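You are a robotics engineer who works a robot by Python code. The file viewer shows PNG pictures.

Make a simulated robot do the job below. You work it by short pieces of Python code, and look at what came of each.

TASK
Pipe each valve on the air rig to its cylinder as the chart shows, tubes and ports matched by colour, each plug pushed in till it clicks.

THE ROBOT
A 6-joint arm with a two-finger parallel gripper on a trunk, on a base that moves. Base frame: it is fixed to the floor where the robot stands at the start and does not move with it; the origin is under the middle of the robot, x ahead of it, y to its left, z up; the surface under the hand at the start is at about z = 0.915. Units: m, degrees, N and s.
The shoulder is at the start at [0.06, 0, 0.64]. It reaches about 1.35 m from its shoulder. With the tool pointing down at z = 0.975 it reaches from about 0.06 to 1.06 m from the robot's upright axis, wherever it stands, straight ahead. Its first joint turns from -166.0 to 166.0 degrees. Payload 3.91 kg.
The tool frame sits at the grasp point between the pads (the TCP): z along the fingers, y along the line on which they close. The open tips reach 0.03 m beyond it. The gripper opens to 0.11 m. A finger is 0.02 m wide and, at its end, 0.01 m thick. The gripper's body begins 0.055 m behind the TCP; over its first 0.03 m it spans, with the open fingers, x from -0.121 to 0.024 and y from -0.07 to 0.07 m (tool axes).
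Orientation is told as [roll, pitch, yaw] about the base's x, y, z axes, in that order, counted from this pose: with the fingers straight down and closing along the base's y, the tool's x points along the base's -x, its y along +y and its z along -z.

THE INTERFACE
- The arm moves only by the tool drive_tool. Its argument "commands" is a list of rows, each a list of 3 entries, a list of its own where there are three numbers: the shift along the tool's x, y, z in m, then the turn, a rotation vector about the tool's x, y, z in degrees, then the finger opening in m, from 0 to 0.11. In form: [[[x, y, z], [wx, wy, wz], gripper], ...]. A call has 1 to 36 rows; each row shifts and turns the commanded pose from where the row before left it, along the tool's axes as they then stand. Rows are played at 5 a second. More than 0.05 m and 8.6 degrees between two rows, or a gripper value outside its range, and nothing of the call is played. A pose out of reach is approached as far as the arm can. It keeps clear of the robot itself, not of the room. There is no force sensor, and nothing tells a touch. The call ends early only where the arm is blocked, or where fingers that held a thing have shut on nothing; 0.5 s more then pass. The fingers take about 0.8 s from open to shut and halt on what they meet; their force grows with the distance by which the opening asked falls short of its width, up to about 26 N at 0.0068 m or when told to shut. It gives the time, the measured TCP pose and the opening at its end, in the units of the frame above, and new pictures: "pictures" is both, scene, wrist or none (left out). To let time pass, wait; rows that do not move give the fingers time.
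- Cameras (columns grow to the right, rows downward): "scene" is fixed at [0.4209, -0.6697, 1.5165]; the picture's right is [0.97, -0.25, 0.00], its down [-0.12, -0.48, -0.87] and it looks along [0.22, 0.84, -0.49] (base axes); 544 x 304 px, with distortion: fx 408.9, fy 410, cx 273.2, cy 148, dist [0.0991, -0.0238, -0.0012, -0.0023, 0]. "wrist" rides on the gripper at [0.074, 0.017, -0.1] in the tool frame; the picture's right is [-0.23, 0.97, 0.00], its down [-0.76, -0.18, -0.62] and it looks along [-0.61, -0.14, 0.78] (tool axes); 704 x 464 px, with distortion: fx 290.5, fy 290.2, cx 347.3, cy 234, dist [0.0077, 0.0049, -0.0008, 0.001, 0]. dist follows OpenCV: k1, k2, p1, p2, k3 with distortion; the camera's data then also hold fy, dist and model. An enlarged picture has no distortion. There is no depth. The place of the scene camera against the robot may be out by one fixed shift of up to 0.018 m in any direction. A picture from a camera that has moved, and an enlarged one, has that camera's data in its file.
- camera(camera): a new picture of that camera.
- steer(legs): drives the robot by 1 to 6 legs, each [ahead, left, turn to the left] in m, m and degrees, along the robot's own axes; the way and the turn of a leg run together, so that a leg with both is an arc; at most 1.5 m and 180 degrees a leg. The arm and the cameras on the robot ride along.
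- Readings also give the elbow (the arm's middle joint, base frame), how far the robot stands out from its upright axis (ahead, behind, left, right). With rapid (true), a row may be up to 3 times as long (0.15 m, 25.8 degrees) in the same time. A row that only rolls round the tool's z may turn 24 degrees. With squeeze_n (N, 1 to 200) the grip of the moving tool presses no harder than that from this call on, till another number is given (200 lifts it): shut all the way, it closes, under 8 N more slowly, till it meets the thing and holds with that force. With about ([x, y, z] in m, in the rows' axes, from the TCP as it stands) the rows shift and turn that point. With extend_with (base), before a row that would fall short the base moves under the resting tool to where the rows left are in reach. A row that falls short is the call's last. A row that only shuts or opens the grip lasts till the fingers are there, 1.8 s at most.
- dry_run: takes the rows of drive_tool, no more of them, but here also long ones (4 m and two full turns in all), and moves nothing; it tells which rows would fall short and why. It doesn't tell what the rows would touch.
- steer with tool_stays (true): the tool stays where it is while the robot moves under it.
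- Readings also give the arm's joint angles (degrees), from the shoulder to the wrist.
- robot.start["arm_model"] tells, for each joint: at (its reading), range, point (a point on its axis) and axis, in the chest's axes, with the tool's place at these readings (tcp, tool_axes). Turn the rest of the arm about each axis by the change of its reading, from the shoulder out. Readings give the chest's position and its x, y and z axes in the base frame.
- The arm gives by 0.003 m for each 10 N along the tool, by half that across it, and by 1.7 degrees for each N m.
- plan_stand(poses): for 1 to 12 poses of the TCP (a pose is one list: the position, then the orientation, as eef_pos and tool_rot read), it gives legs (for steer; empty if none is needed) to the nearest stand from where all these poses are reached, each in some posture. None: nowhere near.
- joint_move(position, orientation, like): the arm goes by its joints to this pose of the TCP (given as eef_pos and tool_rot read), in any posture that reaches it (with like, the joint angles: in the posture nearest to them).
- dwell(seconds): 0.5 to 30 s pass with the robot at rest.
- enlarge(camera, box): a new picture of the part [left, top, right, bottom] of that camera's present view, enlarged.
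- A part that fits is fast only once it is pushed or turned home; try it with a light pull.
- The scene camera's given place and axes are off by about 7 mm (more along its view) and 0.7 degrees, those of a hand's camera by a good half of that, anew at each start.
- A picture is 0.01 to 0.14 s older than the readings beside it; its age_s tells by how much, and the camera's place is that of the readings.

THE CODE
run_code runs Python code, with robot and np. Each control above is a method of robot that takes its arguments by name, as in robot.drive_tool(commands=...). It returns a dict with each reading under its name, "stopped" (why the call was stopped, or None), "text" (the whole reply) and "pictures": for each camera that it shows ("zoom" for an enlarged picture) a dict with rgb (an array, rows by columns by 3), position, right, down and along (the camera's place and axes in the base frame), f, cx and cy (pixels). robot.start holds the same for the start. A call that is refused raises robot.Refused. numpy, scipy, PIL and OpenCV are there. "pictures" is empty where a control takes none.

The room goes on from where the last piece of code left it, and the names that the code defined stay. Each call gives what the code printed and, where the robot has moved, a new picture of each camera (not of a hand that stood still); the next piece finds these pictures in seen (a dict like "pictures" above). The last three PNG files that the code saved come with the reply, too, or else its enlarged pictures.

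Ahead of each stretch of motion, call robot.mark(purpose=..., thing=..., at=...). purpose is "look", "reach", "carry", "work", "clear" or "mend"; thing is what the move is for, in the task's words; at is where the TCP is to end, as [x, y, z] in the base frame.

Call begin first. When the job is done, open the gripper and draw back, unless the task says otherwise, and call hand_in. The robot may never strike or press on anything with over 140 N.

Request:
begin()

```text
The code runs in /workdir/runs/start0.
time: 0.0
eef_pos: [0.5938, 0.0045, 1.2437]
tool_rot: [0.0, 0.1, 0.0]
finger_gap: 0.11
joint angles: [-0.3, -2.0, 0.0, 73.5, 0.0, 108.4, 0.4]
elbow: [0.086, 0.0012, 1.231]
robot x, y, heading: [0.0011, 0.0011, 0.1]
stands out: [0.717, 0.305, 0.305, 0.305]
chest position: [0.0621, 0.0005, 0.6396]
chest axes: [[1.0, 0.0, -0.0027], [0.0, 1.0, 0.0], [0.0027, 0.0, 1.0]]
at 0 s; pictures: scene, wrist
```

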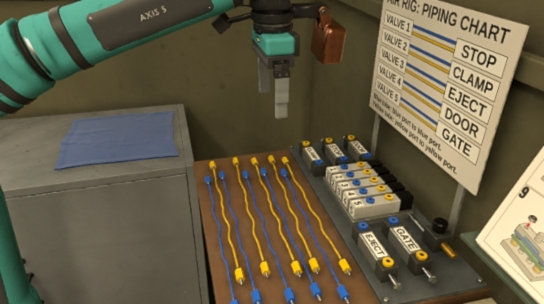

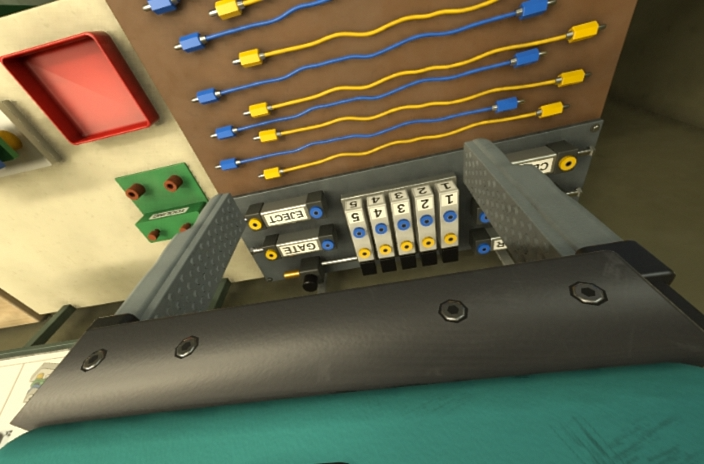

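```python
print(robot.start.keys())
print(robot.start['arm_model'])
for k,v in robot.start['pictures'].items():
    print(k,{a:(b if a!='rgb' else b.shape) for a,b in v.items()})
from PIL import Image
def sv(r,n):
    Image.fromarray(r['pictures']['zoom']['rgb']).save(n)
z1=robot.enlarge(camera='scene',box=[360,0,544,200]); sv(z1,'a.png')
z2=robot.enlarge(camera='scene',box=[280,120,480,304]); sv(z2,'b.png')
z3=robot.enlarge(camera='scene',box=[190,140,370,304]); sv(z3,'c.png')
print({a:(b if a!='rgb' else b.shape) for a,b in z1['pictures']['zoom'].items()})
```

```text
dict_keys(['stopped', 'text', 'time', 'eef_pos', 'tool_rot', 'finger_gap', 'joint angles', 'elbow', 'robot x, y, heading', 'stands out', 'chest position', 'chest axes', 'pictures', 'arm_model'])
{'at': [-0.35, -1.98, 0.0, 73.53, 0.0, 108.35, 0.35], 'range': [[-164.0, 164.0], [-84.0, 118.0], [0.0, 0.0], [2.0, 147.0], [-164.0, 164.0], [-115.0, 115.0], [-172.0, 172.0]], 'point': [[-0.0013, 0.0, -0.1493], [-0.0017, 0.0, 0.0007], [-0.0084, 0.0, 0.1784], [0.0224, 0.0001, 0.5948], [0.1736, 0.0011, 0.6945], [0.5263, 0.0032, 0.8132], [0.5266, 0.0032, 0.7432]], 'axis': [[0.0027, 0.0, -1.0], [-0.0061, 1.0, 0.0], [0.0, 0.0, 0.0], [-0.0061, 1.0, 0.0], [0.9477, 0.0058, 0.319], [-0.0061, 1.0, -0.0001], [0.0044, -0.0001, -1.0]], 'slides': [False, False, False, False, False, False, False], 'tcp': [0.5272, 0.0032, 0.6082], 'tool_axes': [[-1.0, 0.0001, -0.0044], [0.0001, 1.0, -0.0001], [0.0044, -0.0001, -1.0]]}
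scene {'position': array([ 0.4209, -0.6697,  1.5165]), 'right': array([ 0.9684, -0.2493,  0.    ]), 'down': array([-0.123 , -0.4779, -0.8697]), 'along': array([ 0.2168,  0.8423, -0.4935]), 'f': 408.9, 'cx': 273.2, 'cy': 148.0, 'fy': 410.0, 'dist': array([ 0.0991, -0.0238, -0.0012, -0.0023,  0.    ]), 'model': 'radial', 'age_s': 0.046, 'rgb': (304, 544, 3)}
wrist {'position': array([0.5218, 0.0207, 1.3439]), 'right': array([ 2.280e-01,  9.736e-01, -8.000e-04]), 'down': array([ 0.7619, -0.1779,  0.6228]), 'along': array([ 0.6063, -0.1426, -0.7824]), 'f': 290.5, 'cx': 347.3, 'cy': 234.0, 'fy': 290.2, 'dist': array([ 0.0077,  0.0049, -0.0008,  0.001 ,  0.    ]), 'model': 'radial', 'age_s': 0.026, 'rgb': (464, 704, 3)}
{'position': array([ 0.4209, -0.6697,  1.5165]), 'right': array([ 0.9684, -0.2493,  0.    ]), 'down': array([-0.123 , -0.4779, -0.8697]), 'along': array([ 0.2168,  0.8423, -0.4935]), 'f': 638.3, 'cx': 114.5, 'cy': 226.5, 'age_s': 0.046, 'rgb': (307, 544, 3)}
at 0 s; pictures: a.png, b.png, c.png
```

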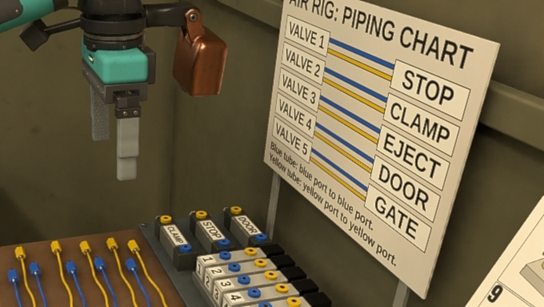

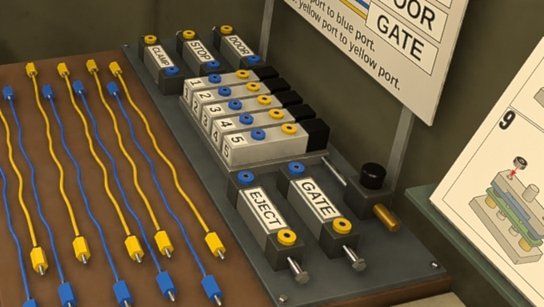

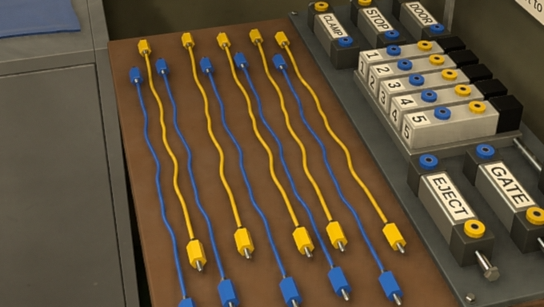

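```python
z1=robot.enlarge(camera='scene',box=[370,0,530,90]); sv(z1,'a.png')
z2=robot.enlarge(camera='scene',box=[360,85,520,185]); sv(z2,'b.png')
z3=robot.enlarge(camera='wrist',box=[180,70,320,190]); sv(z3,'c.png')
print({a:(b if a!='rgb' else b.shape) for a,b in z3['pictures']['zoom'].items()})
```

```text
{'position': array([0.5218, 0.0207, 1.3439]), 'right': array([ 2.280e-01,  9.736e-01, -8.000e-04]), 'down': array([ 0.7619, -0.1779,  0.6228]), 'along': array([ 0.6063, -0.1426, -0.7824]), 'f': 1119.2, 'cx': 726.2, 'cy': 629.7, 'age_s': 0.026, 'rgb': (461, 704, 3)}
at 0 s; pictures: a.png, b.png, c.png
```

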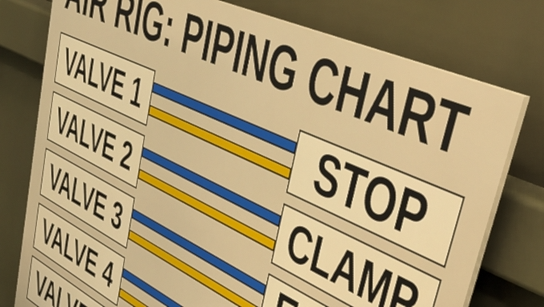

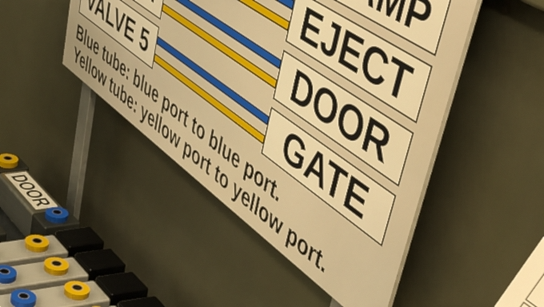

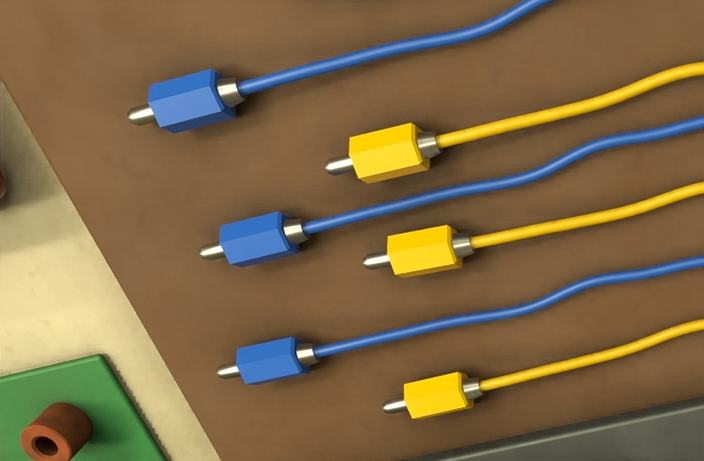

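```python
z1=robot.enlarge(camera='wrist',box=[230,160,470,310]); sv(z1,'a.png')
z2=robot.enlarge(camera='wrist',box=[470,0,650,130]); sv(z2,'b.png')
z3=robot.enlarge(camera='wrist',box=[130,0,330,130]); sv(z3,'c.png')
```

```text
at 0 s; pictures: a.png, b.png, c.png
```

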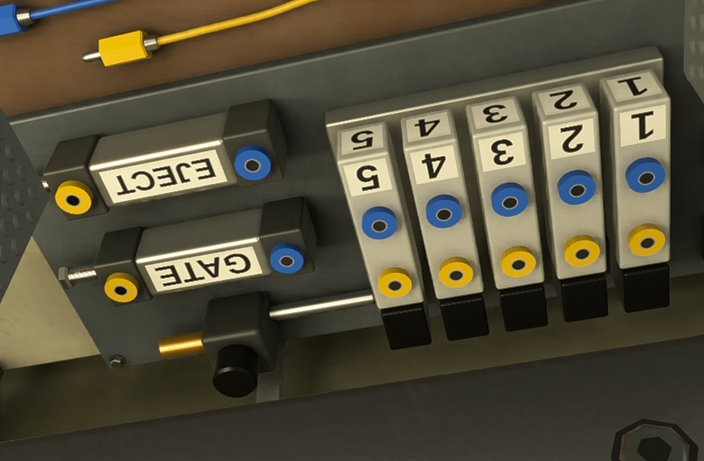

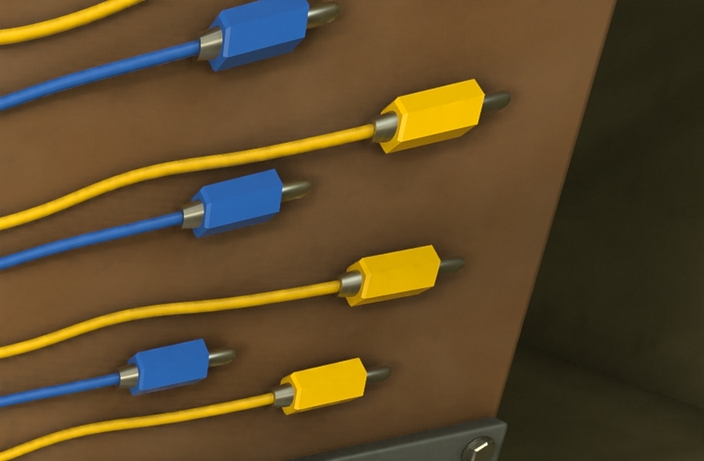

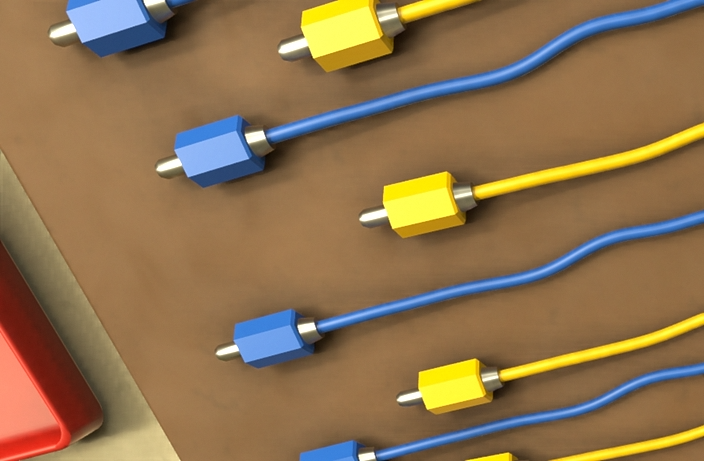

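```python
import cv2
from scipy.spatial.transform import Rotation as Rot
from scipy import ndimage as ndi
np.set_printoptions(precision=4,suppress=True,linewidth=160)
def K(c): return np.array([[c['f'],0,c['cx']],[0,c.get('fy',c['f']),c['cy']],[0,0,1.]])
def Rc(c): return np.array([c['right'],c['down'],c['along']]).T
def ray(c,uv):
    p=cv2.undistortPoints(np.array([[uv]],float),K(c),np.array(c.get('dist',np.zeros(5)),float))[0,0]
    d=Rc(c)@np.array([p[0],p[1],1]); return np.array(c['position']),d/np.linalg.norm(d)
def onz(c,uv,z):
    o,d=ray(c,uv); return o+d*(z-o[2])/d[2]
def proj(c,P):
    P=np.atleast_2d(P); X=(P-c['position'])@Rc(c)
    return cv2.projectPoints(X.reshape(-1,1,3).astype(float),np.zeros(3),np.zeros(3),K(c),np.array(c.get('dist',np.zeros(5)),float))[0].reshape(-1,2)
def tri(rays):
    A=np.zeros((3,3));b=np.zeros(3)
    for o,d in rays:
        M=np.eye(3)-np.outer(d,d);A+=M;b+=M@o
    p=np.linalg.solve(A,b)
    return p,[round(float(np.linalg.norm(np.cross(p-o,d))),4) for o,d in rays]
def zoom(cam,box,n=None):
    r=robot.enlarge(camera=cam,box=[int(round(b)) for b in box])['pictures']['zoom']
    if n: Image.fromarray(r['rgb']).save(n)
    return r
def masks(rgb):
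    h=cv2.cvtColor(rgb,cv2.COLOR_RGB2HSV).astype(int)
    B=(h[...,0]>95)&(h[...,0]<125)&(h[...,1]>110)&(h[...,2]>50)
    Y=(h[...,0]>18)&(h[...,0]<35)&(h[...,1]>175)&(h[...,2]>110)
    return B,Y
def holes(c,mina=8):
    out=[]
    for nm,m in zip('BY',masks(c['rgb'])):
        f=ndi.binary_fill_holes(m)&~m
        l,n=ndi.label(f)
        for i in range(1,n+1):
            ys,xs=np.nonzero(l==i)
            if len(xs)>=mina: out.append((nm,round(xs.mean(),1),round(ys.mean(),1),len(xs)))
    return out
W0=robot.start['pictures']['wrist'];S0=robot.start['pictures']['scene']
wA=zoom('wrist',[230,160,470,310]); print(holes(wA))
wB=zoom('wrist',[440,130,620,270],'a.png'); print(holes(wB))
sA=zoom('scene',[295,130,415,205],'b.png'); print(holes(sA))
sB=zoom('scene',[330,190,470,290],'c.png'); print(holes(sB))
```

```text
[('B', np.float64(50.6), np.float64(10.6), 9), ('B', np.float64(252.1), np.float64(165.3), 188), ('B', np.float64(646.0), np.float64(177.8), 197), ('B', np.float64(577.1), np.float64(190.3), 189), ('B', np.float64(509.6), np.float64(202.5), 187), ('B', np.float64(443.6), np.float64(214.3), 181), ('B', np.float64(379.0), np.float64(225.9), 176), ('B', np.float64(286.1), np.float64(260.8), 144), ('Y', np.float64(72.5), np.float64(200.1), 172), ('Y', np.float64(647.1), np.float64(242.7), 165), ('Y', np.float64(581.9), np.float64(253.7), 162), ('Y', np.float64(518.4), np.float64(264.5), 155), ('Y', np.float64(455.7), np.float64(275.2), 151), ('Y', np.float64(394.5), np.float64(285.4), 150), ('Y', np.float64(120.3), np.float64(290.2), 134)]
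[('B', np.float64(94.4), np.float64(286.6), 247), ('B', np.float64(17.0), np.float64(300.5), 235), ('B', np.float64(205.5), np.float64(392.7), 174), ('Y', np.float64(477.9), np.float64(112.4), 319), ('Y', np.float64(95.5), np.float64(359.4), 205), ('Y', np.float64(22.5), np.float64(371.7), 199)]
[('B', np.float64(323.6), np.float64(98.5), 77), ('B', np.float64(225.9), np.float64(112.2), 80), ('B', np.float64(125.4), np.float64(126.4), 86), ('B', np.float64(229.9), np.float64(146.4), 96), ('B', np.float64(254.0), np.float64(177.0), 107), ('B', np.float64(279.4), np.float64(209.8), 114), ('B', np.float64(306.5), np.float64(244.5), 128), ('B', np.float64(335.3), np.float64(281.7), 139), ('Y', np.float64(258.3), np.float64(27.0), 55), ('Y', np.float64(166.7), np.float64(38.8), 57), ('Y', np.float64(73.3), np.float64(50.9), 62), ('Y', np.float64(297.3), np.float64(136.4), 92), ('Y', np.float64(323.0), np.float64(166.5), 100), ('Y', np.float64(350.3), np.float64(198.8), 108), ('Y', np.float64(379.5), np.float64(232.7), 121), ('Y', np.float64(410.5), np.float64(269.2), 132)]
[('B', np.float64(184.6), np.float64(29.3), 81), ('B', np.float64(254.5), np.float64(91.5), 95), ('B', np.float64(161.5), np.float64(108.3), 99), ('Y', np.float64(241.2), np.float64(19.6), 76), ('Y', np.float64(338.7), np.float64(196.4), 123), ('Y', np.float64(236.9), np.float64(217.2), 133)]
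at 0 s; pictures: a.png, b.png, c.png
```

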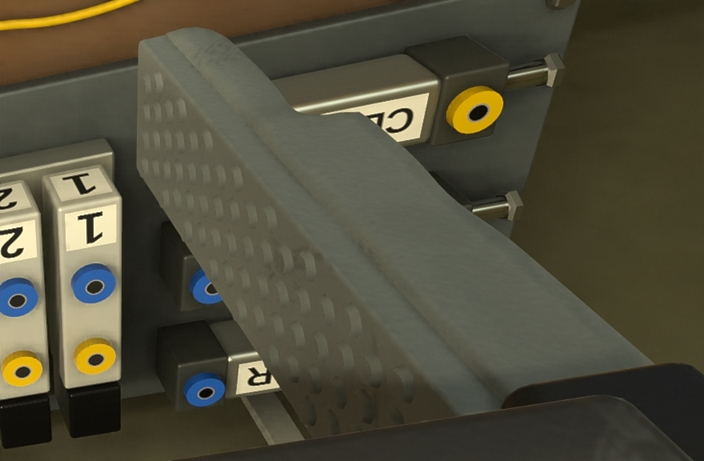

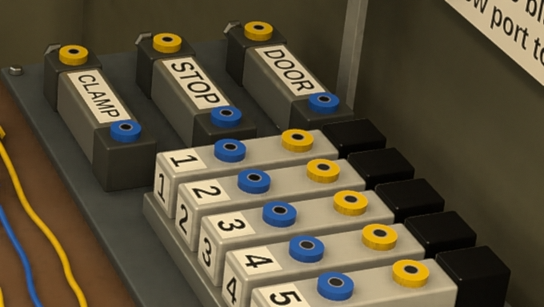

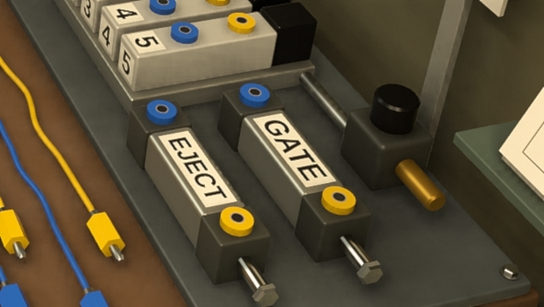

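```python
obs={}
def ad(n,c,uv): obs.setdefault(n,[]).append((c,uv))
for n,uv in dict(EJECT_B=(252.1,165.3),V1_B=(646,177.8),V2_B=(577.1,190.3),V3_B=(509.6,202.5),V4_B=(443.6,214.3),V5_B=(379,225.9),GATE_B=(286.1,260.8),EJECT_Y=(72.5,200.1),V1_Y=(647.1,242.7),V2_Y=(581.9,253.7),V3_Y=(518.4,264.5),V4_Y=(455.7,275.2),V5_Y=(394.5,285.4),GATE_Y=(120.3,290.2)).items(): ad(n,wA,uv)
ad('DOOR_B',wB,(205.5,392.7)); ad('CLAMP_Y',wB,(477.9,112.4))
for n,uv in dict(DOOR_B=(323.6,98.5),STOP_B=(225.9,112.2),CLAMP_B=(125.4,126.4),V1_B=(229.9,146.4),V2_B=(254,177),V3_B=(279.4,209.8),V4_B=(306.5,244.5),V5_B=(335.3,281.7),DOOR_Y=(258.3,27),STOP_Y=(166.7,38.8),CLAMP_Y=(73.3,50.9),V1_Y=(297.3,136.4),V2_Y=(323,166.5),V3_Y=(350.3,198.8),V4_Y=(379.5,232.7),V5_Y=(410.5,269.2)).items(): ad(n,sA,uv)
for n,uv in dict(GATE_B=(254.5,91.5),EJECT_B=(161.5,108.3),GATE_Y=(338.7,196.4),EJECT_Y=(236.9,217.2)).items(): ad(n,sB,uv)
for n,o in obs.items():
    if len(o)>1: print(n,*tri([ray(c,uv) for c,uv in o]))
print(robot.start['text'])
Image.fromarray(S0['rgb']).resize((1632,912),Image.LANCZOS).save('a.png')
Image.fromarray(W0['rgb']).resize((1408,928),Image.LANCZOS).save('b.png')
zoom('scene',[200,0,380,130],'c.png');
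```

```text
EJECT_B [ 0.7597 -0.0857  0.9692] [0.0004, 0.0004]
V1_B [0.8038 0.1139 0.9827] [0.0013, 0.0013]
V2_B [0.8038 0.0788 0.9828] [0.0011, 0.0011]
V3_B [0.8038 0.0436 0.983 ] [0.0011, 0.0011]
V4_B [0.8037 0.0085 0.9831] [0.0009, 0.0009]
V5_B [ 0.8036 -0.0266  0.9832] [0.0008, 0.0008]
GATE_B [ 0.8273 -0.0859  0.9699] [0.0007, 0.0007]
EJECT_Y [ 0.7595 -0.1879  0.9698] [0.0, 0.0]
V1_Y [0.8475 0.1136 0.9834] [0.0015, 0.0015]
V2_Y [0.8474 0.0784 0.9836] [0.0013, 0.0013]
V3_Y [0.8475 0.0435 0.9834] [0.0013, 0.0013]
V4_Y [0.8474 0.0083 0.9837] [0.0011, 0.0011]
V5_Y [ 0.8473 -0.0268  0.9837] [0.001, 0.001]
GATE_Y [ 0.8271 -0.1879  0.9704] [0.0003, 0.0003]
DOOR_B [0.8948 0.172  0.9702] [0.0019, 0.0019]
CLAMP_Y [0.7601 0.2758 0.9678] [0.0016, 0.0016]
time: 0.0
eef_pos: [0.5938, 0.0045, 1.2437]
tool_rot: [0.0, 0.1, 0.0]
finger_gap: 0.11
joint angles: [-0.3, -2.0, 0.0, 73.5, 0.0, 108.4, 0.4]
elbow: [0.086, 0.0012, 1.231]
robot x, y, heading: [0.0011, 0.0011, 0.1]
stands out: [0.717, 0.305, 0.305, 0.305]
chest position: [0.0621, 0.0005, 0.6396]
chest axes: [[1.0, 0.0, -0.0027], [0.0, 1.0, 0.0], [0.0027, 0.0, 1.0]]
at 0 s; pictures: a.png, b.png, c.png
```

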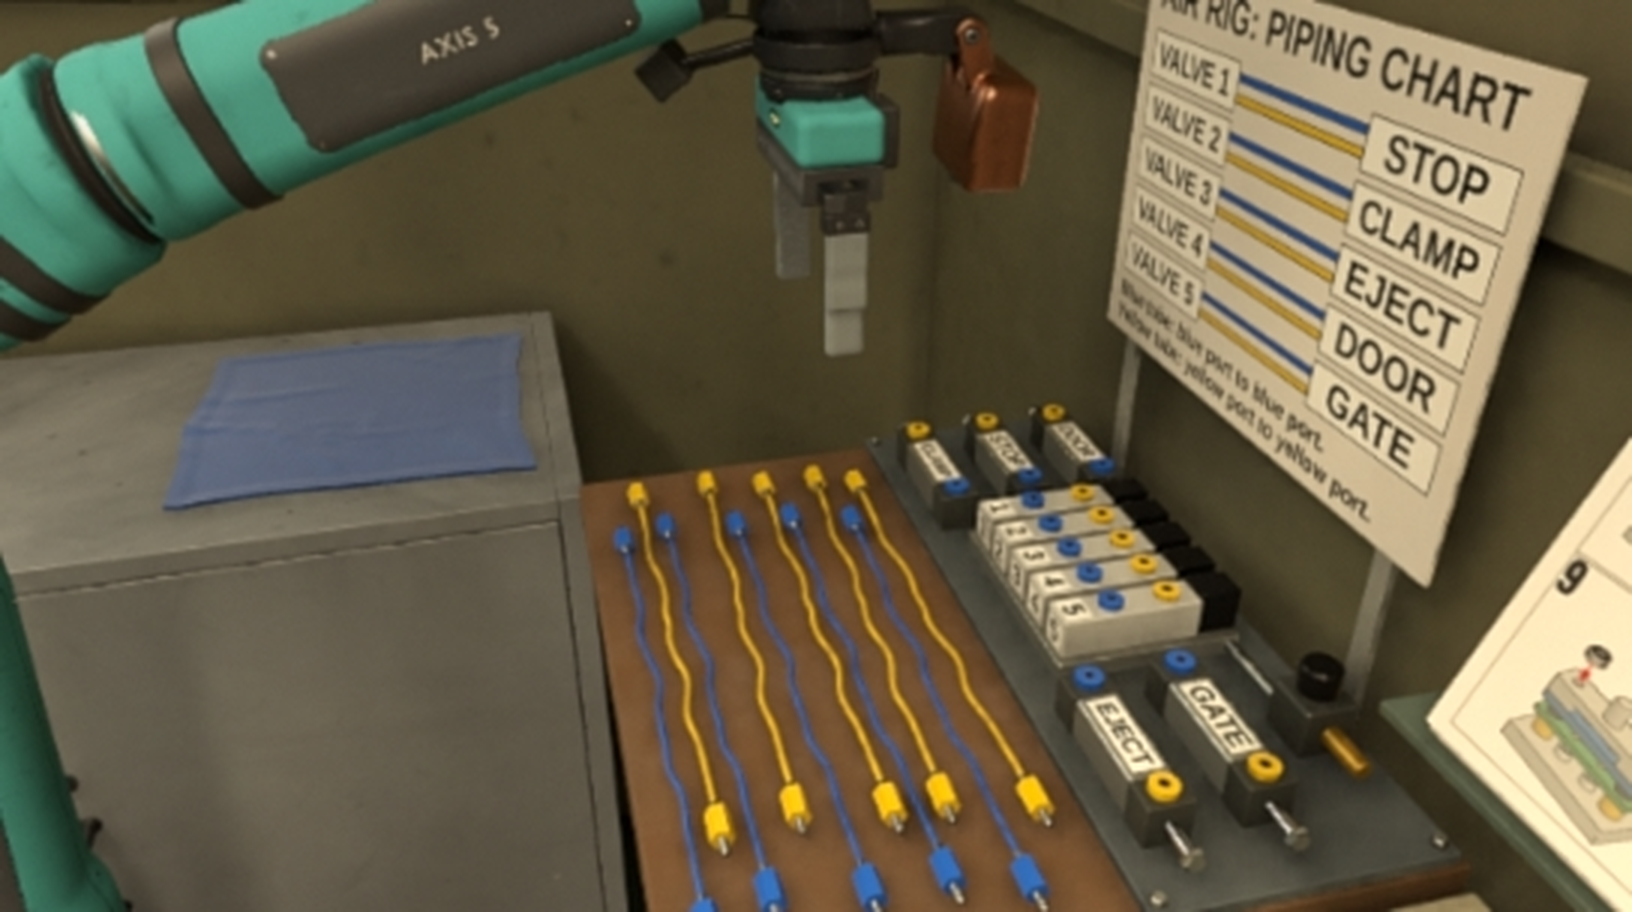

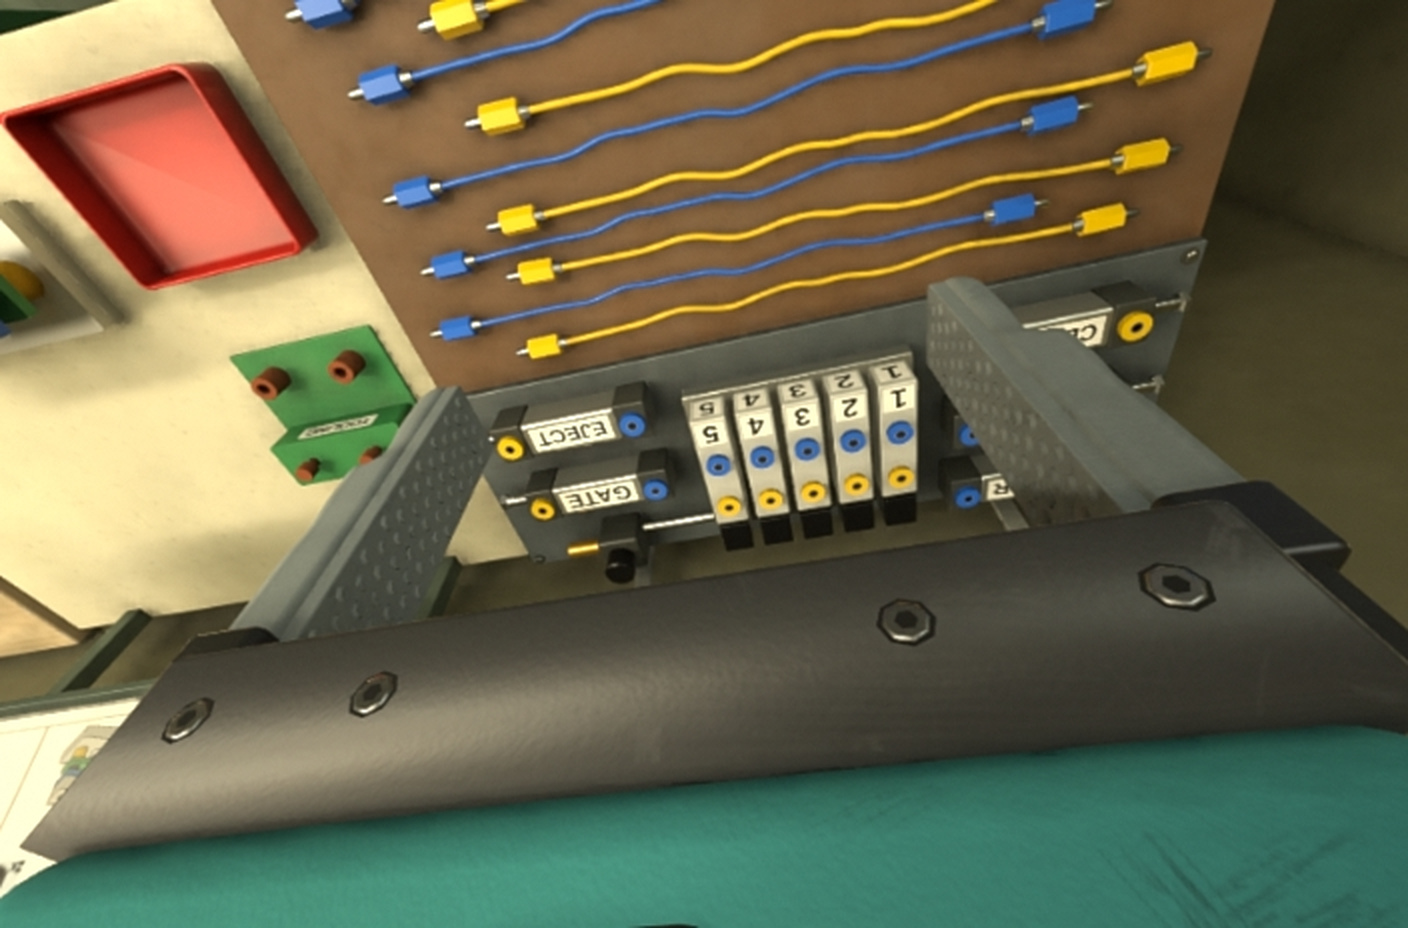

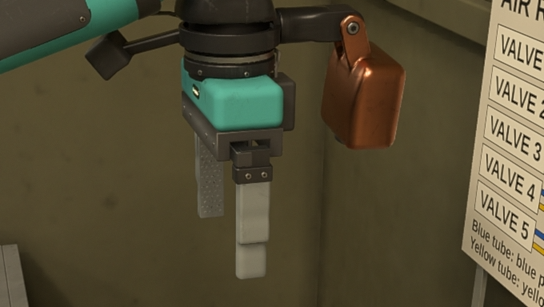

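```python
def plugblobs(c,er=2,mina=10):
    out=[]
    for nm,m in zip('BY',masks(c['rgb'])):
        k=cv2.getStructuringElement(cv2.MORPH_ELLIPSE,(2*er+1,2*er+1))
        f=cv2.morphologyEx(m.astype(np.uint8),cv2.MORPH_OPEN,k)
        l,n=ndi.label(f)
        for i in range(1,n+1):
            ys,xs=np.nonzero(l==i)
            if len(xs)>=mina: out.append((nm,xs.mean(),ys.mean(),len(xs)))
    return out
for c,nm,er in((W0,'W',3),(S0,'S',2)):
    L=[(b[0],onz(c,b[1:3],0.924),b) for b in plugblobs(c,er)]
    for a,p,b in sorted(L,key=lambda t:t[1][0]):
        if 0.3<p[0]<0.72: print(nm,a,p,np.round(b[1:],1))
# chart
s3=lambda u,v:((u+.5)/3-.5,(v+.5)/3-.5)
def onx(c,uv,x):
    o,d=ray(c,uv); return o+d*(x-o[0])/d[0]
def ony(c,uv,y):
    o,d=ray(c,uv); return o+d*(y-o[1])/d[1]
print('plate corners',onz(S0,s3(1468,862),0.921),onz(S0,s3(866,436),0.921),onz(S0,s3(1140,905),0.921))
print('table',onz(S0,s3(582,487),0.915),onz(S0,s3(645,905),0.915))
for x in(0.93,0.95,0.97):
    print(x,[onx(S0,s3(*uv),x) for uv in[(1108,318),(1428,587),(1586,75),(1365,690),(1122,460)]])
print('box',[ony(S0,s3(*uv),0.0045-0.03)-robot.start['eef_pos'] for uv in[(965,190),(1022,186),(1037,90),(975,20)]])
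print('box far',[ony(S0,s3(*uv),0.0045+0.03)-robot.start['eef_pos'] for uv in[(935,150)]])
print('fing',[ony(S0,s3(*uv),0.0045-0.065)-robot.start['eef_pos'] for uv in[(826,354),(862,352),(828,312),(866,308),(825,236),(868,232)]])
print('cam',[ony(S0,s3(*uv),0.0045+0.017)-robot.start['eef_pos'] for uv in[(632,68),(662,100),(692,75),(665,42)]])
# top-down map from the wrist picture
def ortho(c,z,x0,x1,y0,y1,res=0.0007):
    xs=np.arange(x1,x0,-res);ys=np.arange(y1,y0,-res)
    X,Y=np.meshgrid(xs,ys,indexing='ij')
    uv=proj(c,np.c_[X.ravel(),Y.ravel(),np.full(X.size,z)]).reshape(*X.shape,2).astype(np.float32)
    return cv2.remap(c['rgb'],uv[...,0],uv[...,1],cv2.INTER_CUBIC)
Image.fromarray(ortho(W0,0.922,0.3,1.0,-0.35,0.4)).save('a.png')
Image.fromarray(ortho(S0,0.922,0.2,1.1,-0.35,0.6,0.001)).save('b.png')
zp=zoom('wrist',[160,25,280,105],'c.png')
```

```text
W Y [ 0.4909 -0.1163  0.924 ] [222.7   1.9  62. ]
W Y [ 0.4975 -0.0859  0.924 ] [250.4   1.4  43. ]
W B [ 0.5128 -0.1653  0.924 ] [194.3  36.9  57. ]
W B [ 0.5147 -0.0097  0.924 ] [320.   1.  20.]
W Y [ 0.5456 -0.1092  0.924 ] [249.9  56.1 257. ]
W Y [ 0.5489 -0.0689  0.924 ] [281.5  50.5  52. ]
W Y [ 0.5492 -0.0148  0.924 ] [324.1  38.7 217. ]
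W Y [ 0.5497 -0.0498  0.924 ] [296.5  47.   83. ]
W Y [0.5536 0.0968 0.924 ] [418.5  16.   54. ]
W Y [0.5538 0.0508 0.924 ] [378.9  27.8 373. ]
W Y [0.5556 0.1208 0.924 ] [439.9  11.9  94. ]
W Y [ 0.5579 -0.4928  0.924 ] [  4. 134.  33.]
W Y [0.5595 0.1713 0.924 ] [486.2   2.7  84. ]
W Y [0.5596 0.1485 0.924 ] [465.   9.  87.]
W B [ 0.5746 -0.1851  0.924 ] [206.8  95.9 196. ]
W B [0.5764 0.223  0.924 ] [533.4   7.2 357. ]
W Y [ 0.6057 -0.1241  0.924 ] [258.9 109.  247. ]
W Y [0.6087 0.0474 0.924 ] [383.   79.5  46. ]
W Y [0.6102 0.1145 0.924 ] [436.  67.  33.]
W Y [0.6109 0.0339 0.924 ] [373.  84.  33.]
W Y [0.6132 0.2836 0.924 ] [584.1  30.3 426. ]
W B [ 0.6237 -0.1858  0.924 ] [224.2 131.9 156. ]
W B [0.625  0.2237 0.924 ] [527.1  56.4 290. ]
W Y [ 0.6422 -0.1261  0.924 ] [268.  135.1 193. ]
W Y [0.6623 0.2824 0.924 ] [572.1  76.8 306. ]
W B [ 0.6695 -0.2046  0.924 ] [227.6 163.6 114. ]
W B [0.677  0.2057 0.924 ] [506.8 104.  202. ]
W Y [0.6979 0.2655 0.924 ] [551.8 108.8 250. ]
W Y [ 0.699 -0.144  0.924] [271.6 172.5 162. ]
S B [ 0.4798 -0.1697  0.924 ] [234.5 301.9  24. ]
S Y [0.4967 0.2985 0.924 ] [211.9 163.8  43. ]
S Y [ 0.4982 -0.1074  0.924 ] [238.7 273.3 119. ]
S B [ 0.5187 -0.166   0.924 ] [255.8 295.6  80. ]
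S Y [ 0.5487 -0.1027  0.924 ] [264.  266.3 110. ]
S Y [0.5604 0.2983 0.924 ] [235.  160.8  48. ]
S B [0.5746 0.2258 0.924 ] [245. 174.  17.]
S B [ 0.5768 -0.1777  0.924 ] [288.9 294.   82. ]
S Y [ 0.6079 -0.1168  0.924 ] [295.5 265.9 113. ]
S Y [0.6113 0.2841 0.924 ] [254. 161.  49.]
S B [0.6239 0.2281 0.924 ] [263. 171.  17.]
S B [ 0.6259 -0.1776  0.924 ] [314.8 288.5  78. ]
S Y [ 0.6439 -0.118   0.924 ] [313.2 262.9 116. ]
S Y [0.6608 0.2879 0.924 ] [270.9 158.   36. ]
S B [ 0.6718 -0.195   0.924 ] [342.2 291.2  83. ]
S Y [0.6949 0.2711 0.924 ] [284.2 159.5  39. ]
S Y [ 0.7    -0.1353  0.924 ] [343.5 264.1 115. ]
plate corners [ 0.9348 -0.2445  0.921 ] [0.7308 0.353  0.921 ] [ 0.7283 -0.2287  0.921 ]
table [0.4499 0.3356 0.915 ] [ 0.4469 -0.1517  0.915 ]
0.93 [array([0.93  , 0.2622, 1.0644]), array([ 0.93  , -0.1653,  1.0687]), array([ 0.93  , -0.1639,  1.3692]), array([ 0.93  , -0.1399,  0.9671]), array([0.93  , 0.2032, 0.949 ])]
0.95 [array([0.95  , 0.2988, 1.0466]), array([ 0.95  , -0.1454,  1.0511]), array([ 0.95  , -0.144 ,  1.3634]), array([ 0.95  , -0.1191,  0.9455]), array([0.95  , 0.2375, 0.9267])]
0.97 [array([0.97  , 0.3354, 1.0289]), array([ 0.97  , -0.1256,  1.0335]), array([ 0.97  , -0.1241,  1.3577]), array([ 0.97  , -0.0983,  0.9239]), array([0.97  , 0.2718, 0.9044])]
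box [array([ 0.0784, -0.03  ,  0.0507]), array([ 0.1134, -0.03  ,  0.0501]), array([ 0.1172, -0.03  ,  0.1038]), array([ 0.078 , -0.03  ,  0.1426])]
box far [array([0.0807, 0.03  , 0.0567])]
fing [array([-0.0129, -0.065 , -0.0255]), array([ 0.0083, -0.065 , -0.0268]), array([-0.0118, -0.065 ,  0.    ]), array([ 0.0102, -0.065 ,  0.    ]), array([-0.0136, -0.065 ,  0.0441]), array([ 0.0104, -0.065 ,  0.0442])]
cam [array([-0.1006,  0.017 ,  0.1174]), array([-0.0856,  0.017 ,  0.0997]), array([-0.0681,  0.017 ,  0.1122]), array([-0.0817,  0.017 ,  0.13  ])]
at 0 s; pictures: a.png, b.png, c.png
```

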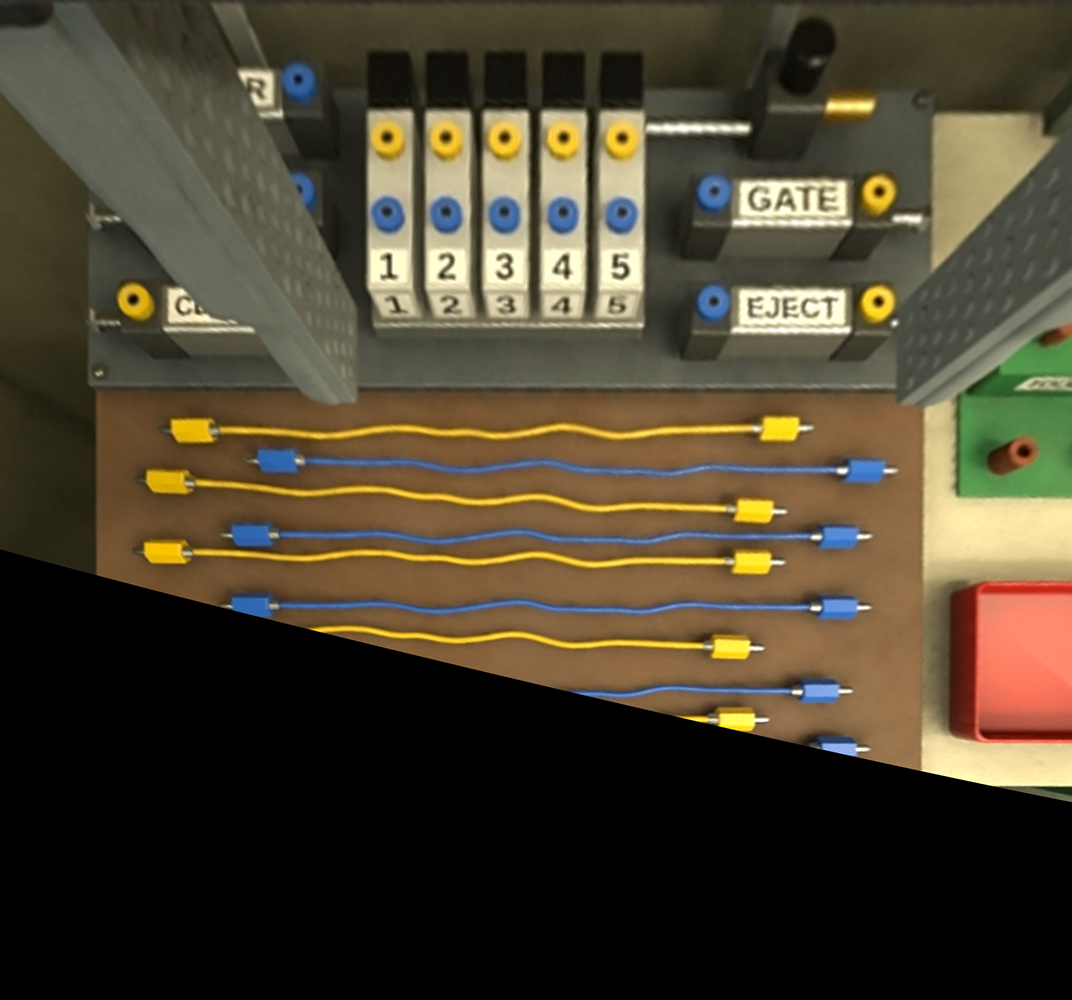

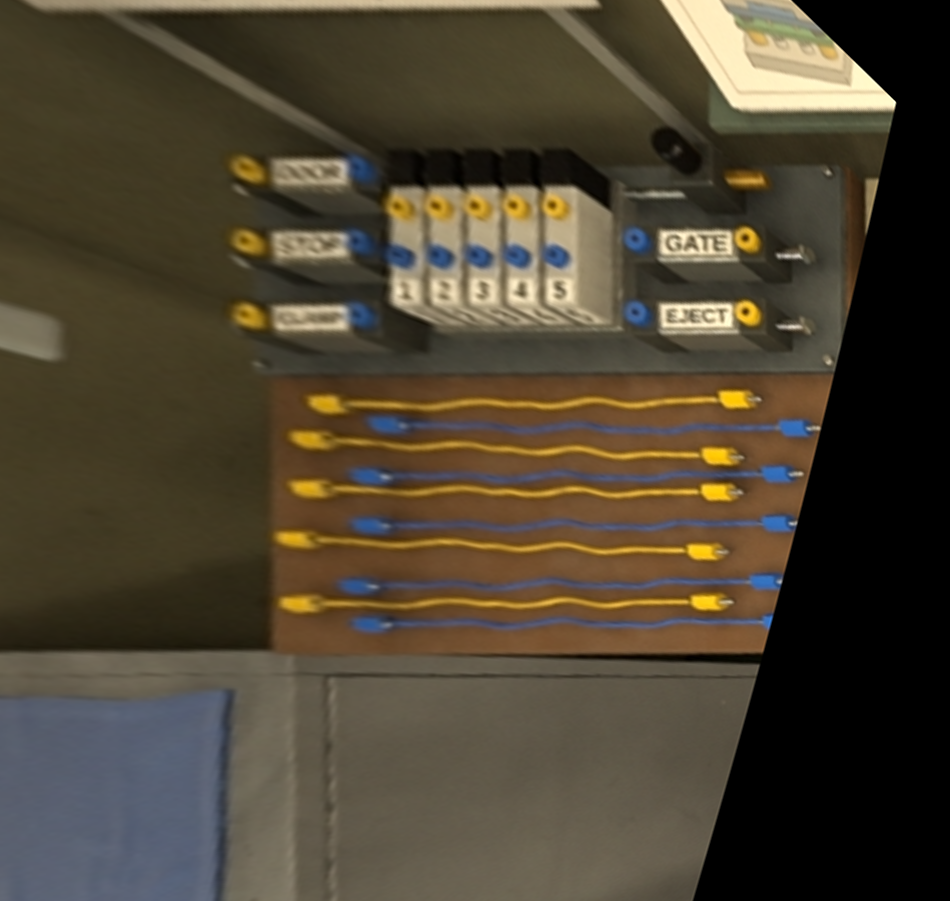

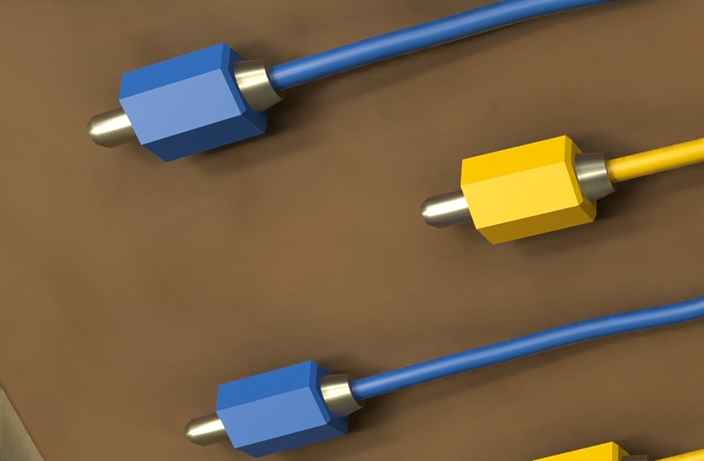

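```python
zt=0.915;zc=0.923
print('top face',[onz(zp,uv,0.931) for uv in[(120,97),(218,69),(241,114),(141,143)]])
print('side edges',[onz(zp,uv,zc) for uv in[(123,73),(222,43),(166,161),(263,133)]])
print('tip,collar',[onz(zp,uv,zc) for uv in[(87,132),(112,112),(121,141),(277,78),(330,52),(334,72)]])
R0=np.diag([-1.,1,-1])
def Rof(rot): return Rot.from_euler('xyz',rot,degrees=True).as_matrix()@R0
def rotof(R): return Rot.from_matrix(R@R0).as_euler('xyz',degrees=True)
p0=np.array(robot.start['eef_pos']);Rs=Rof(robot.start['tool_rot'])
print(robot.start['eef_pos'],robot.start['tool_rot'])
def orth(M):
    u,s,v=np.linalg.svd(M);return u@v
Rtc=orth(Rs.T@Rc(W0));ttc=Rs.T@(W0['position']-p0);print(Rtc,ttc)
fL=zoom('wrist',[130,170,330,330],'a.png');fR=zoom('wrist',[420,120,640,280],'b.png')
fS=zoom('scene',[230,60,320,125],'c.png')
def Rpick(a,th=30):
    a=np.array([a[0],a[1],0.]);a/=np.linalg.norm(a);t=np.radians(th);up=np.array([0,0,1.])
    z=a*np.sin(t)-up*np.cos(t);x=a*np.cos(t)+up*np.sin(t)
    return np.c_[x,np.cross(z,x),z]
Rins=Rof([0,-60,0])
poses=[list(p)+list(rotof(R)) for p,R in[((0.70,-0.13,0.947),Rpick([0,-1])),((0.48,-0.16,0.947),Rpick([0,-1])),((0.70,0.25,0.947),Rpick([0,1])),((0.48,0.21,0.947),Rpick([0,1])),((0.5,0.1,0.947),Rpick([-1,0])),((0.87,0.274,0.995),Rins),((0.735,-0.188,0.995),Rins),((0.78,0.04,1.01),Rins)]]
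print(robot.plan_stand(poses=[[float(x) for x in p] for p in poses])['text'])
```

```text
top face [array([ 0.513 , -0.1818,  0.931 ]), array([ 0.5133, -0.1596,  0.931 ]), array([ 0.5213, -0.1591,  0.931 ]), array([ 0.5212, -0.1822,  0.931 ])]
side edges [array([ 0.5092, -0.1827,  0.923 ]), array([ 0.5093, -0.1598,  0.923 ]), array([ 0.5253, -0.1827,  0.923 ]), array([ 0.5254, -0.1599,  0.923 ])]
tip,collar [array([ 0.5168, -0.1961,  0.923 ]), array([ 0.5148, -0.1889,  0.923 ]), array([ 0.5199, -0.19  ,  0.923 ]), array([ 0.5173, -0.1519,  0.923 ]), array([ 0.5157, -0.1389,  0.923 ]), array([ 0.5191, -0.1398,  0.923 ])]
[0.5938, 0.0045, 1.2437] [0.0, 0.1, 0.0]
[[-0.228  -0.7608 -0.6076]
 [ 0.9737 -0.1779 -0.1426]
 [ 0.0004 -0.6241  0.7813]] [ 0.0722  0.0162 -0.1001]
legs: []
at 0 s; pictures: scene, wrist, a.png, b.png, c.png
```

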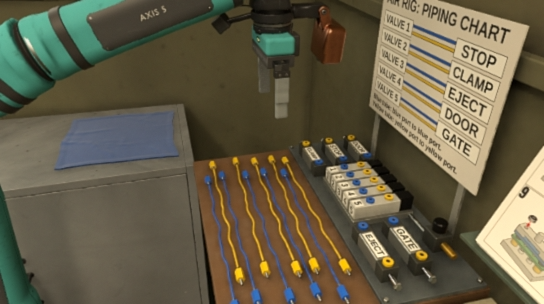

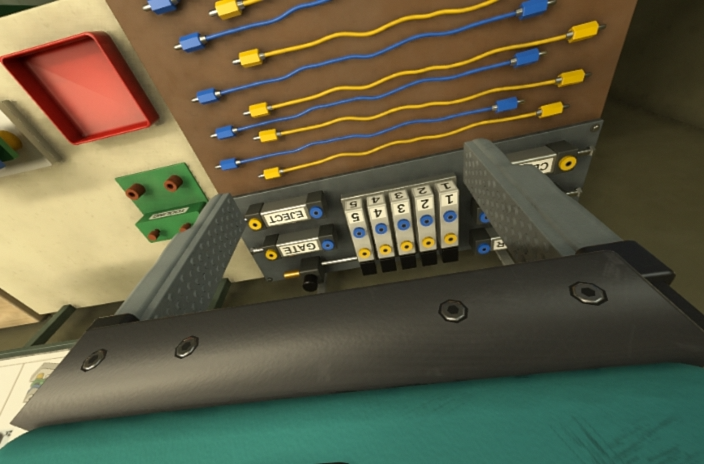

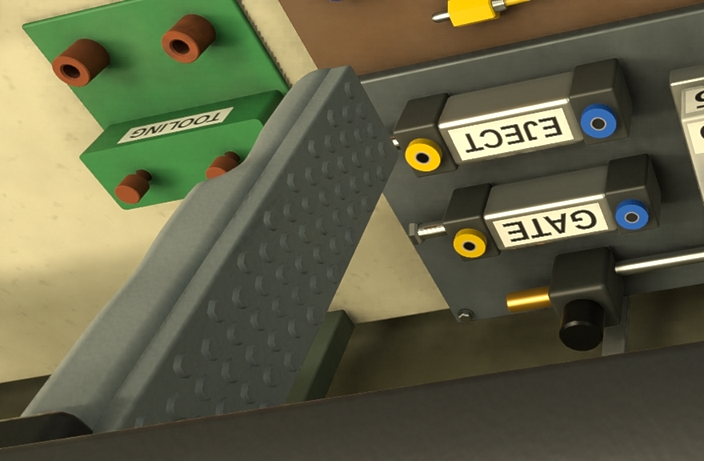

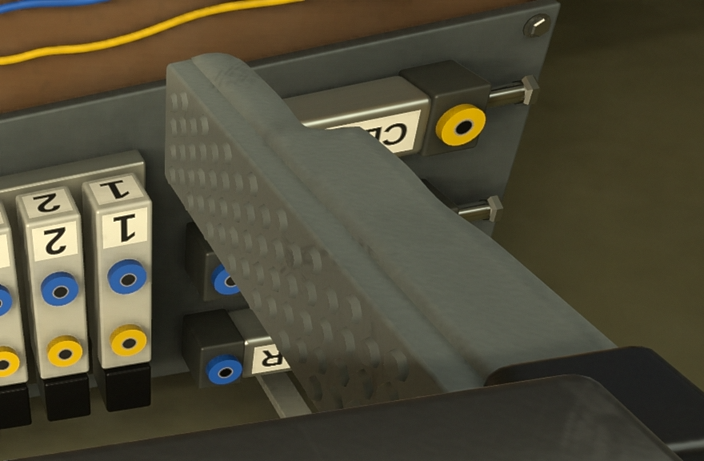

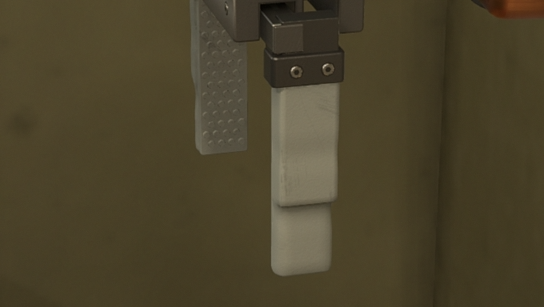

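```python
ttc=np.array([0.074,0.017,-0.1])
def intool(c,t=None,R=None):
    t=ttc if t is None else t;R=Rtc if R is None else R
    d=dict(c);d['position']=t;d['right'],d['down'],d['along']=R.T;return d
print([ony(intool(fL),uv,-0.055) for uv in[(349,67),(396,149),(131,422),(265,398)]])
print([ony(intool(fR),uv,0.055) for uv in[(167,65),(166,176),(455,390),(313,413)]])
print('outer R',[onx(intool(fR),uv,0.01) for uv in[(237,57),(303,125),(362,128),(440,213),(615,347)]])
print('outer L',[onx(intool(fL),uv,0.01) for uv in[(305,73),(240,165),(200,183),(130,280),(22,412)]])
def toolpose(c):
    R=orth(Rc(c))@Rtc.T; return c['position']-R@ttc,R
from scipy.spatial.transform import Slerp
from scipy.interpolate import CubicSpline,PchipInterpolator
cur=dict(p=toolpose(W0)[0],R=toolpose(W0)[1],g=0.11)
print(cur)
def path(wps,dp=0.045,da=8.0,start=None):
    """wps: (p,R,g); one flowing path through them"""
    s=start or cur
    P=[s['p']]+[np.array(w[0],float) for w in wps];Rr=[s['R']]+[w[1] for w in wps];G=[s['g']]+[w[2] for w in wps]
    T=[0]
    for i in range(1,len(P)):
        T.append(T[-1]+max(np.linalg.norm(P[i]-P[i-1])/dp,np.degrees(Rot.from_matrix(Rr[i-1].T@Rr[i]).magnitude())/da,0.3))
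    f=PchipInterpolator(T,np.array(P));sl=Slerp(T,Rot.from_matrix(Rr))
    tt=np.linspace(0,T[-1],400);pp=f(tt);rr=sl(tt)
    ds=np.maximum(np.linalg.norm(np.diff(pp,axis=0),axis=1)/dp,np.degrees((rr[:-1].inv()*rr[1:]).magnitude())/da)+1e-9
    S=np.r_[0,np.cumsum(ds)];n=max(1,int(np.ceil(S[-1]-1e-4)))
    ts=np.clip(np.interp(np.linspace(0,S[-1],n+1)[1:],S,tt),0,T[-1])
    return [(f(t),sl(t).as_matrix(),float(np.interp(t,T,G))) for t in ts]
def rows(ps,start=None):
    s=start or cur;p,R=s['p'],s['R'];out=[]
    for q,Q,g in ps:
        out.append([[float(x) for x in R.T@(q-p)],[float(x) for x in Rot.from_matrix(R.T@Q).as_rotvec(degrees=True)],float(g)]);p,R=q,Q
    return out
GP=np.array([-0.003,0,0.0265])   # plug centre in the tool frame
Rr_=Rpick([0,-1]);c1=np.array([0.699,-0.144,0.922])
ps=path([(c1-Rr_@GP+[0,0,0.06],Rr_,0.034)])
print(len(ps),robot.dry_run(commands=rows(ps))['text'])
ps2=ps+path([(np.array([0.76,-0.05,1.10]),Rof([0,-45,-20]),0.03),(np.array([0.847,0.009,1.04])-Rins@GP,Rins,0.03)],start=dict(p=ps[-1][0],R=ps[-1][1],g=0.03))
print(len(ps2),robot.dry_run(commands=rows(ps2))['text'])
```

```text
[array([ 0.0167, -0.055 ,  0.0219]), array([-0.001 , -0.055 ,  0.0222]), array([ 0.0166, -0.055 , -0.0484]), array([ 0.0014, -0.055 , -0.0343])]
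[array([0.0162, 0.055 , 0.0226]), array([-0.0026,  0.055 ,  0.0223]), array([ 0.0183,  0.055 , -0.0508]), array([-0.0038,  0.055 , -0.0315])]
outer R [array([0.01  , 0.0693, 0.0333]), array([0.01  , 0.069 , 0.0082]), array([0.01  , 0.0749, 0.0044]), array([ 0.01  ,  0.0733, -0.017 ]), array([ 0.01  ,  0.0753, -0.0414])]
outer L [array([ 0.01  , -0.0731,  0.0376]), array([ 0.01  , -0.0734,  0.0088]), array([ 0.01  , -0.0792,  0.0057]), array([ 0.01  , -0.079 , -0.0163]), array([ 0.01  , -0.0808, -0.0383])]
{'p': array([0.5956, 0.0037, 1.2438]), 'R': array([[-1.    , -0.    , -0.0017],
       [-0.    ,  1.    ,  0.    ],
       [ 0.0017, -0.    , -1.    ]]), 'g': 0.11}
12 every row is in reach
31 every row is in reach
at 0 s; pictures: scene, wrist
```

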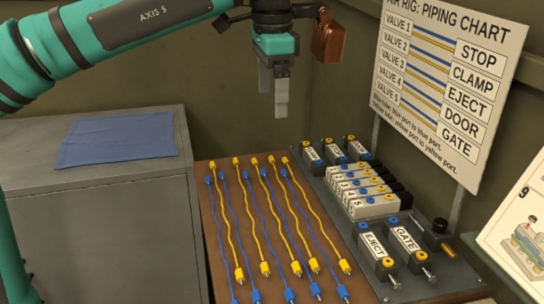

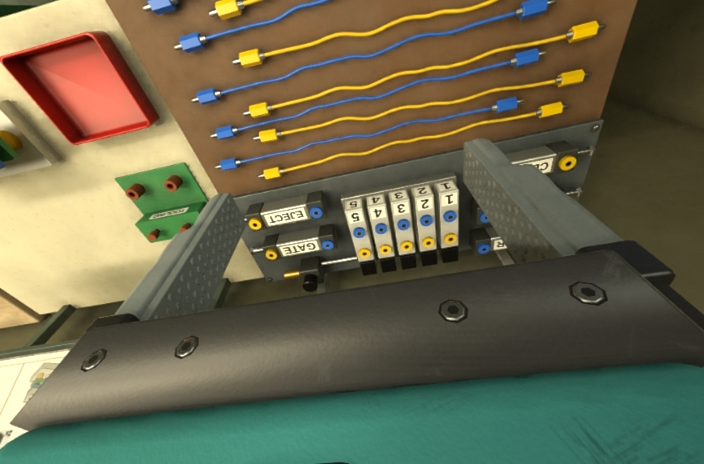

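```python
LOG=[]
def play(ps,**kw):
    r=robot.drive_tool(commands=rows(ps),pictures='wrist',**kw)
    cur.update(p=np.array(ps[-1][0]),R=ps[-1][1],g=ps[-1][2])
    c=r['pictures']['wrist'];p,R=toolpose(c)
    LOG.append(dict(cmd=dict(cur),p=p,R=R,eef=np.array(r['eef_pos']),rot=r['tool_rot'],cam=c,gap=r['finger_gap'],q=r['joint angles'],chest=r['chest position'],chax=r['chest axes']))
    print('t',r['time'],'stop',r['stopped'],'gap',r['finger_gap'],'| cam-cmd mm',np.round((p-cur['p'])*1e3,1),'eef-cmd',np.round((r['eef_pos']-cur['p'])*1e3,1),'rot',np.round(Rot.from_matrix(R@cur['R'].T).as_rotvec(degrees=True),2),'q',r['joint angles'])
    if r['stopped']: print(r['text']); raise RuntimeError('stopped')
    return r
def go(*wps,dp=0.045,da=8.0,**kw): return play(path(list(wps),dp,da),**kw)
def mark(pu,th,at): robot.mark(purpose=pu,thing=th,at=[float(x) for x in at])
mark('reach','first plug of the yellow tube for valve 4',c1-Rr_@GP)
r=go((c1-Rr_@GP+[0,0,0.05],Rr_,0.032))
print(r['text'])
```

```text
t 3.8 stop None gap 0.032 | cam-cmd mm [-3.2  0.7  0.6] eef-cmd [-3.   0.3  1.3] rot [-0.23  0.05  0.05] q [2.8, 3.9, 0.0, 96.2, -30.6, 79.7, -87.1]
time: 3.8
eef_pos: [0.696, -0.133, 0.9977]
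tool_rot: [-0.1, 30.1, 89.8]
finger_gap: 0.032
joint angles: [2.8, 3.9, 0.0, 96.2, -30.6, 79.7, -87.1]
elbow: [0.1463, -0.0038, 1.229]
joints allow a turn about the tool's z of: [260.0, -80.0]
robot x, y, heading: [0.0011, 0.0011, 0.1]
stands out: [0.753, 0.305, 0.305, 0.305]
chest position: [0.0625, 0.0004, 0.6396]
chest axes: [[1.0, 0.0, -0.0033], [0.0, 1.0, 0.0002], [0.0033, -0.0002, 1.0]]
at 4 s; pictures: scene, wrist
```

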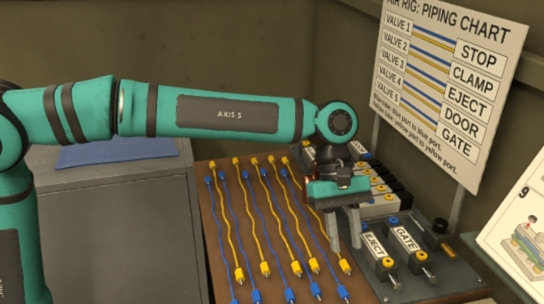

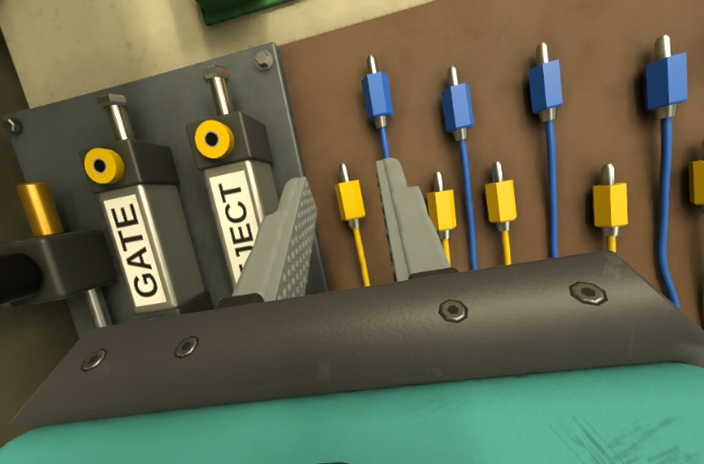

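```python
W1=r['pictures']['wrist']
f1=zoom('wrist',[265,140,435,250],'a.png')
f1b=zoom('wrist',[60,100,260,200],'b.png');print(holes(f1b))
s1=zoom('scene',[290,195,400,290],'c.png')
print(f1['position'],f1b['position'],W1['position'],seen['wrist']['position'])
```

```text
[('Y', np.float64(531.4), np.float64(190.3), 2525), ('Y', np.float64(136.9), np.float64(286.9), 2097)]
[ 0.6789 -0.1462  1.1207] [ 0.6789 -0.1462  1.1207] [ 0.6789 -0.1462  1.1207] [ 0.6789 -0.1462  1.1207]
at 4 s; pictures: a.png, b.png, c.png
```

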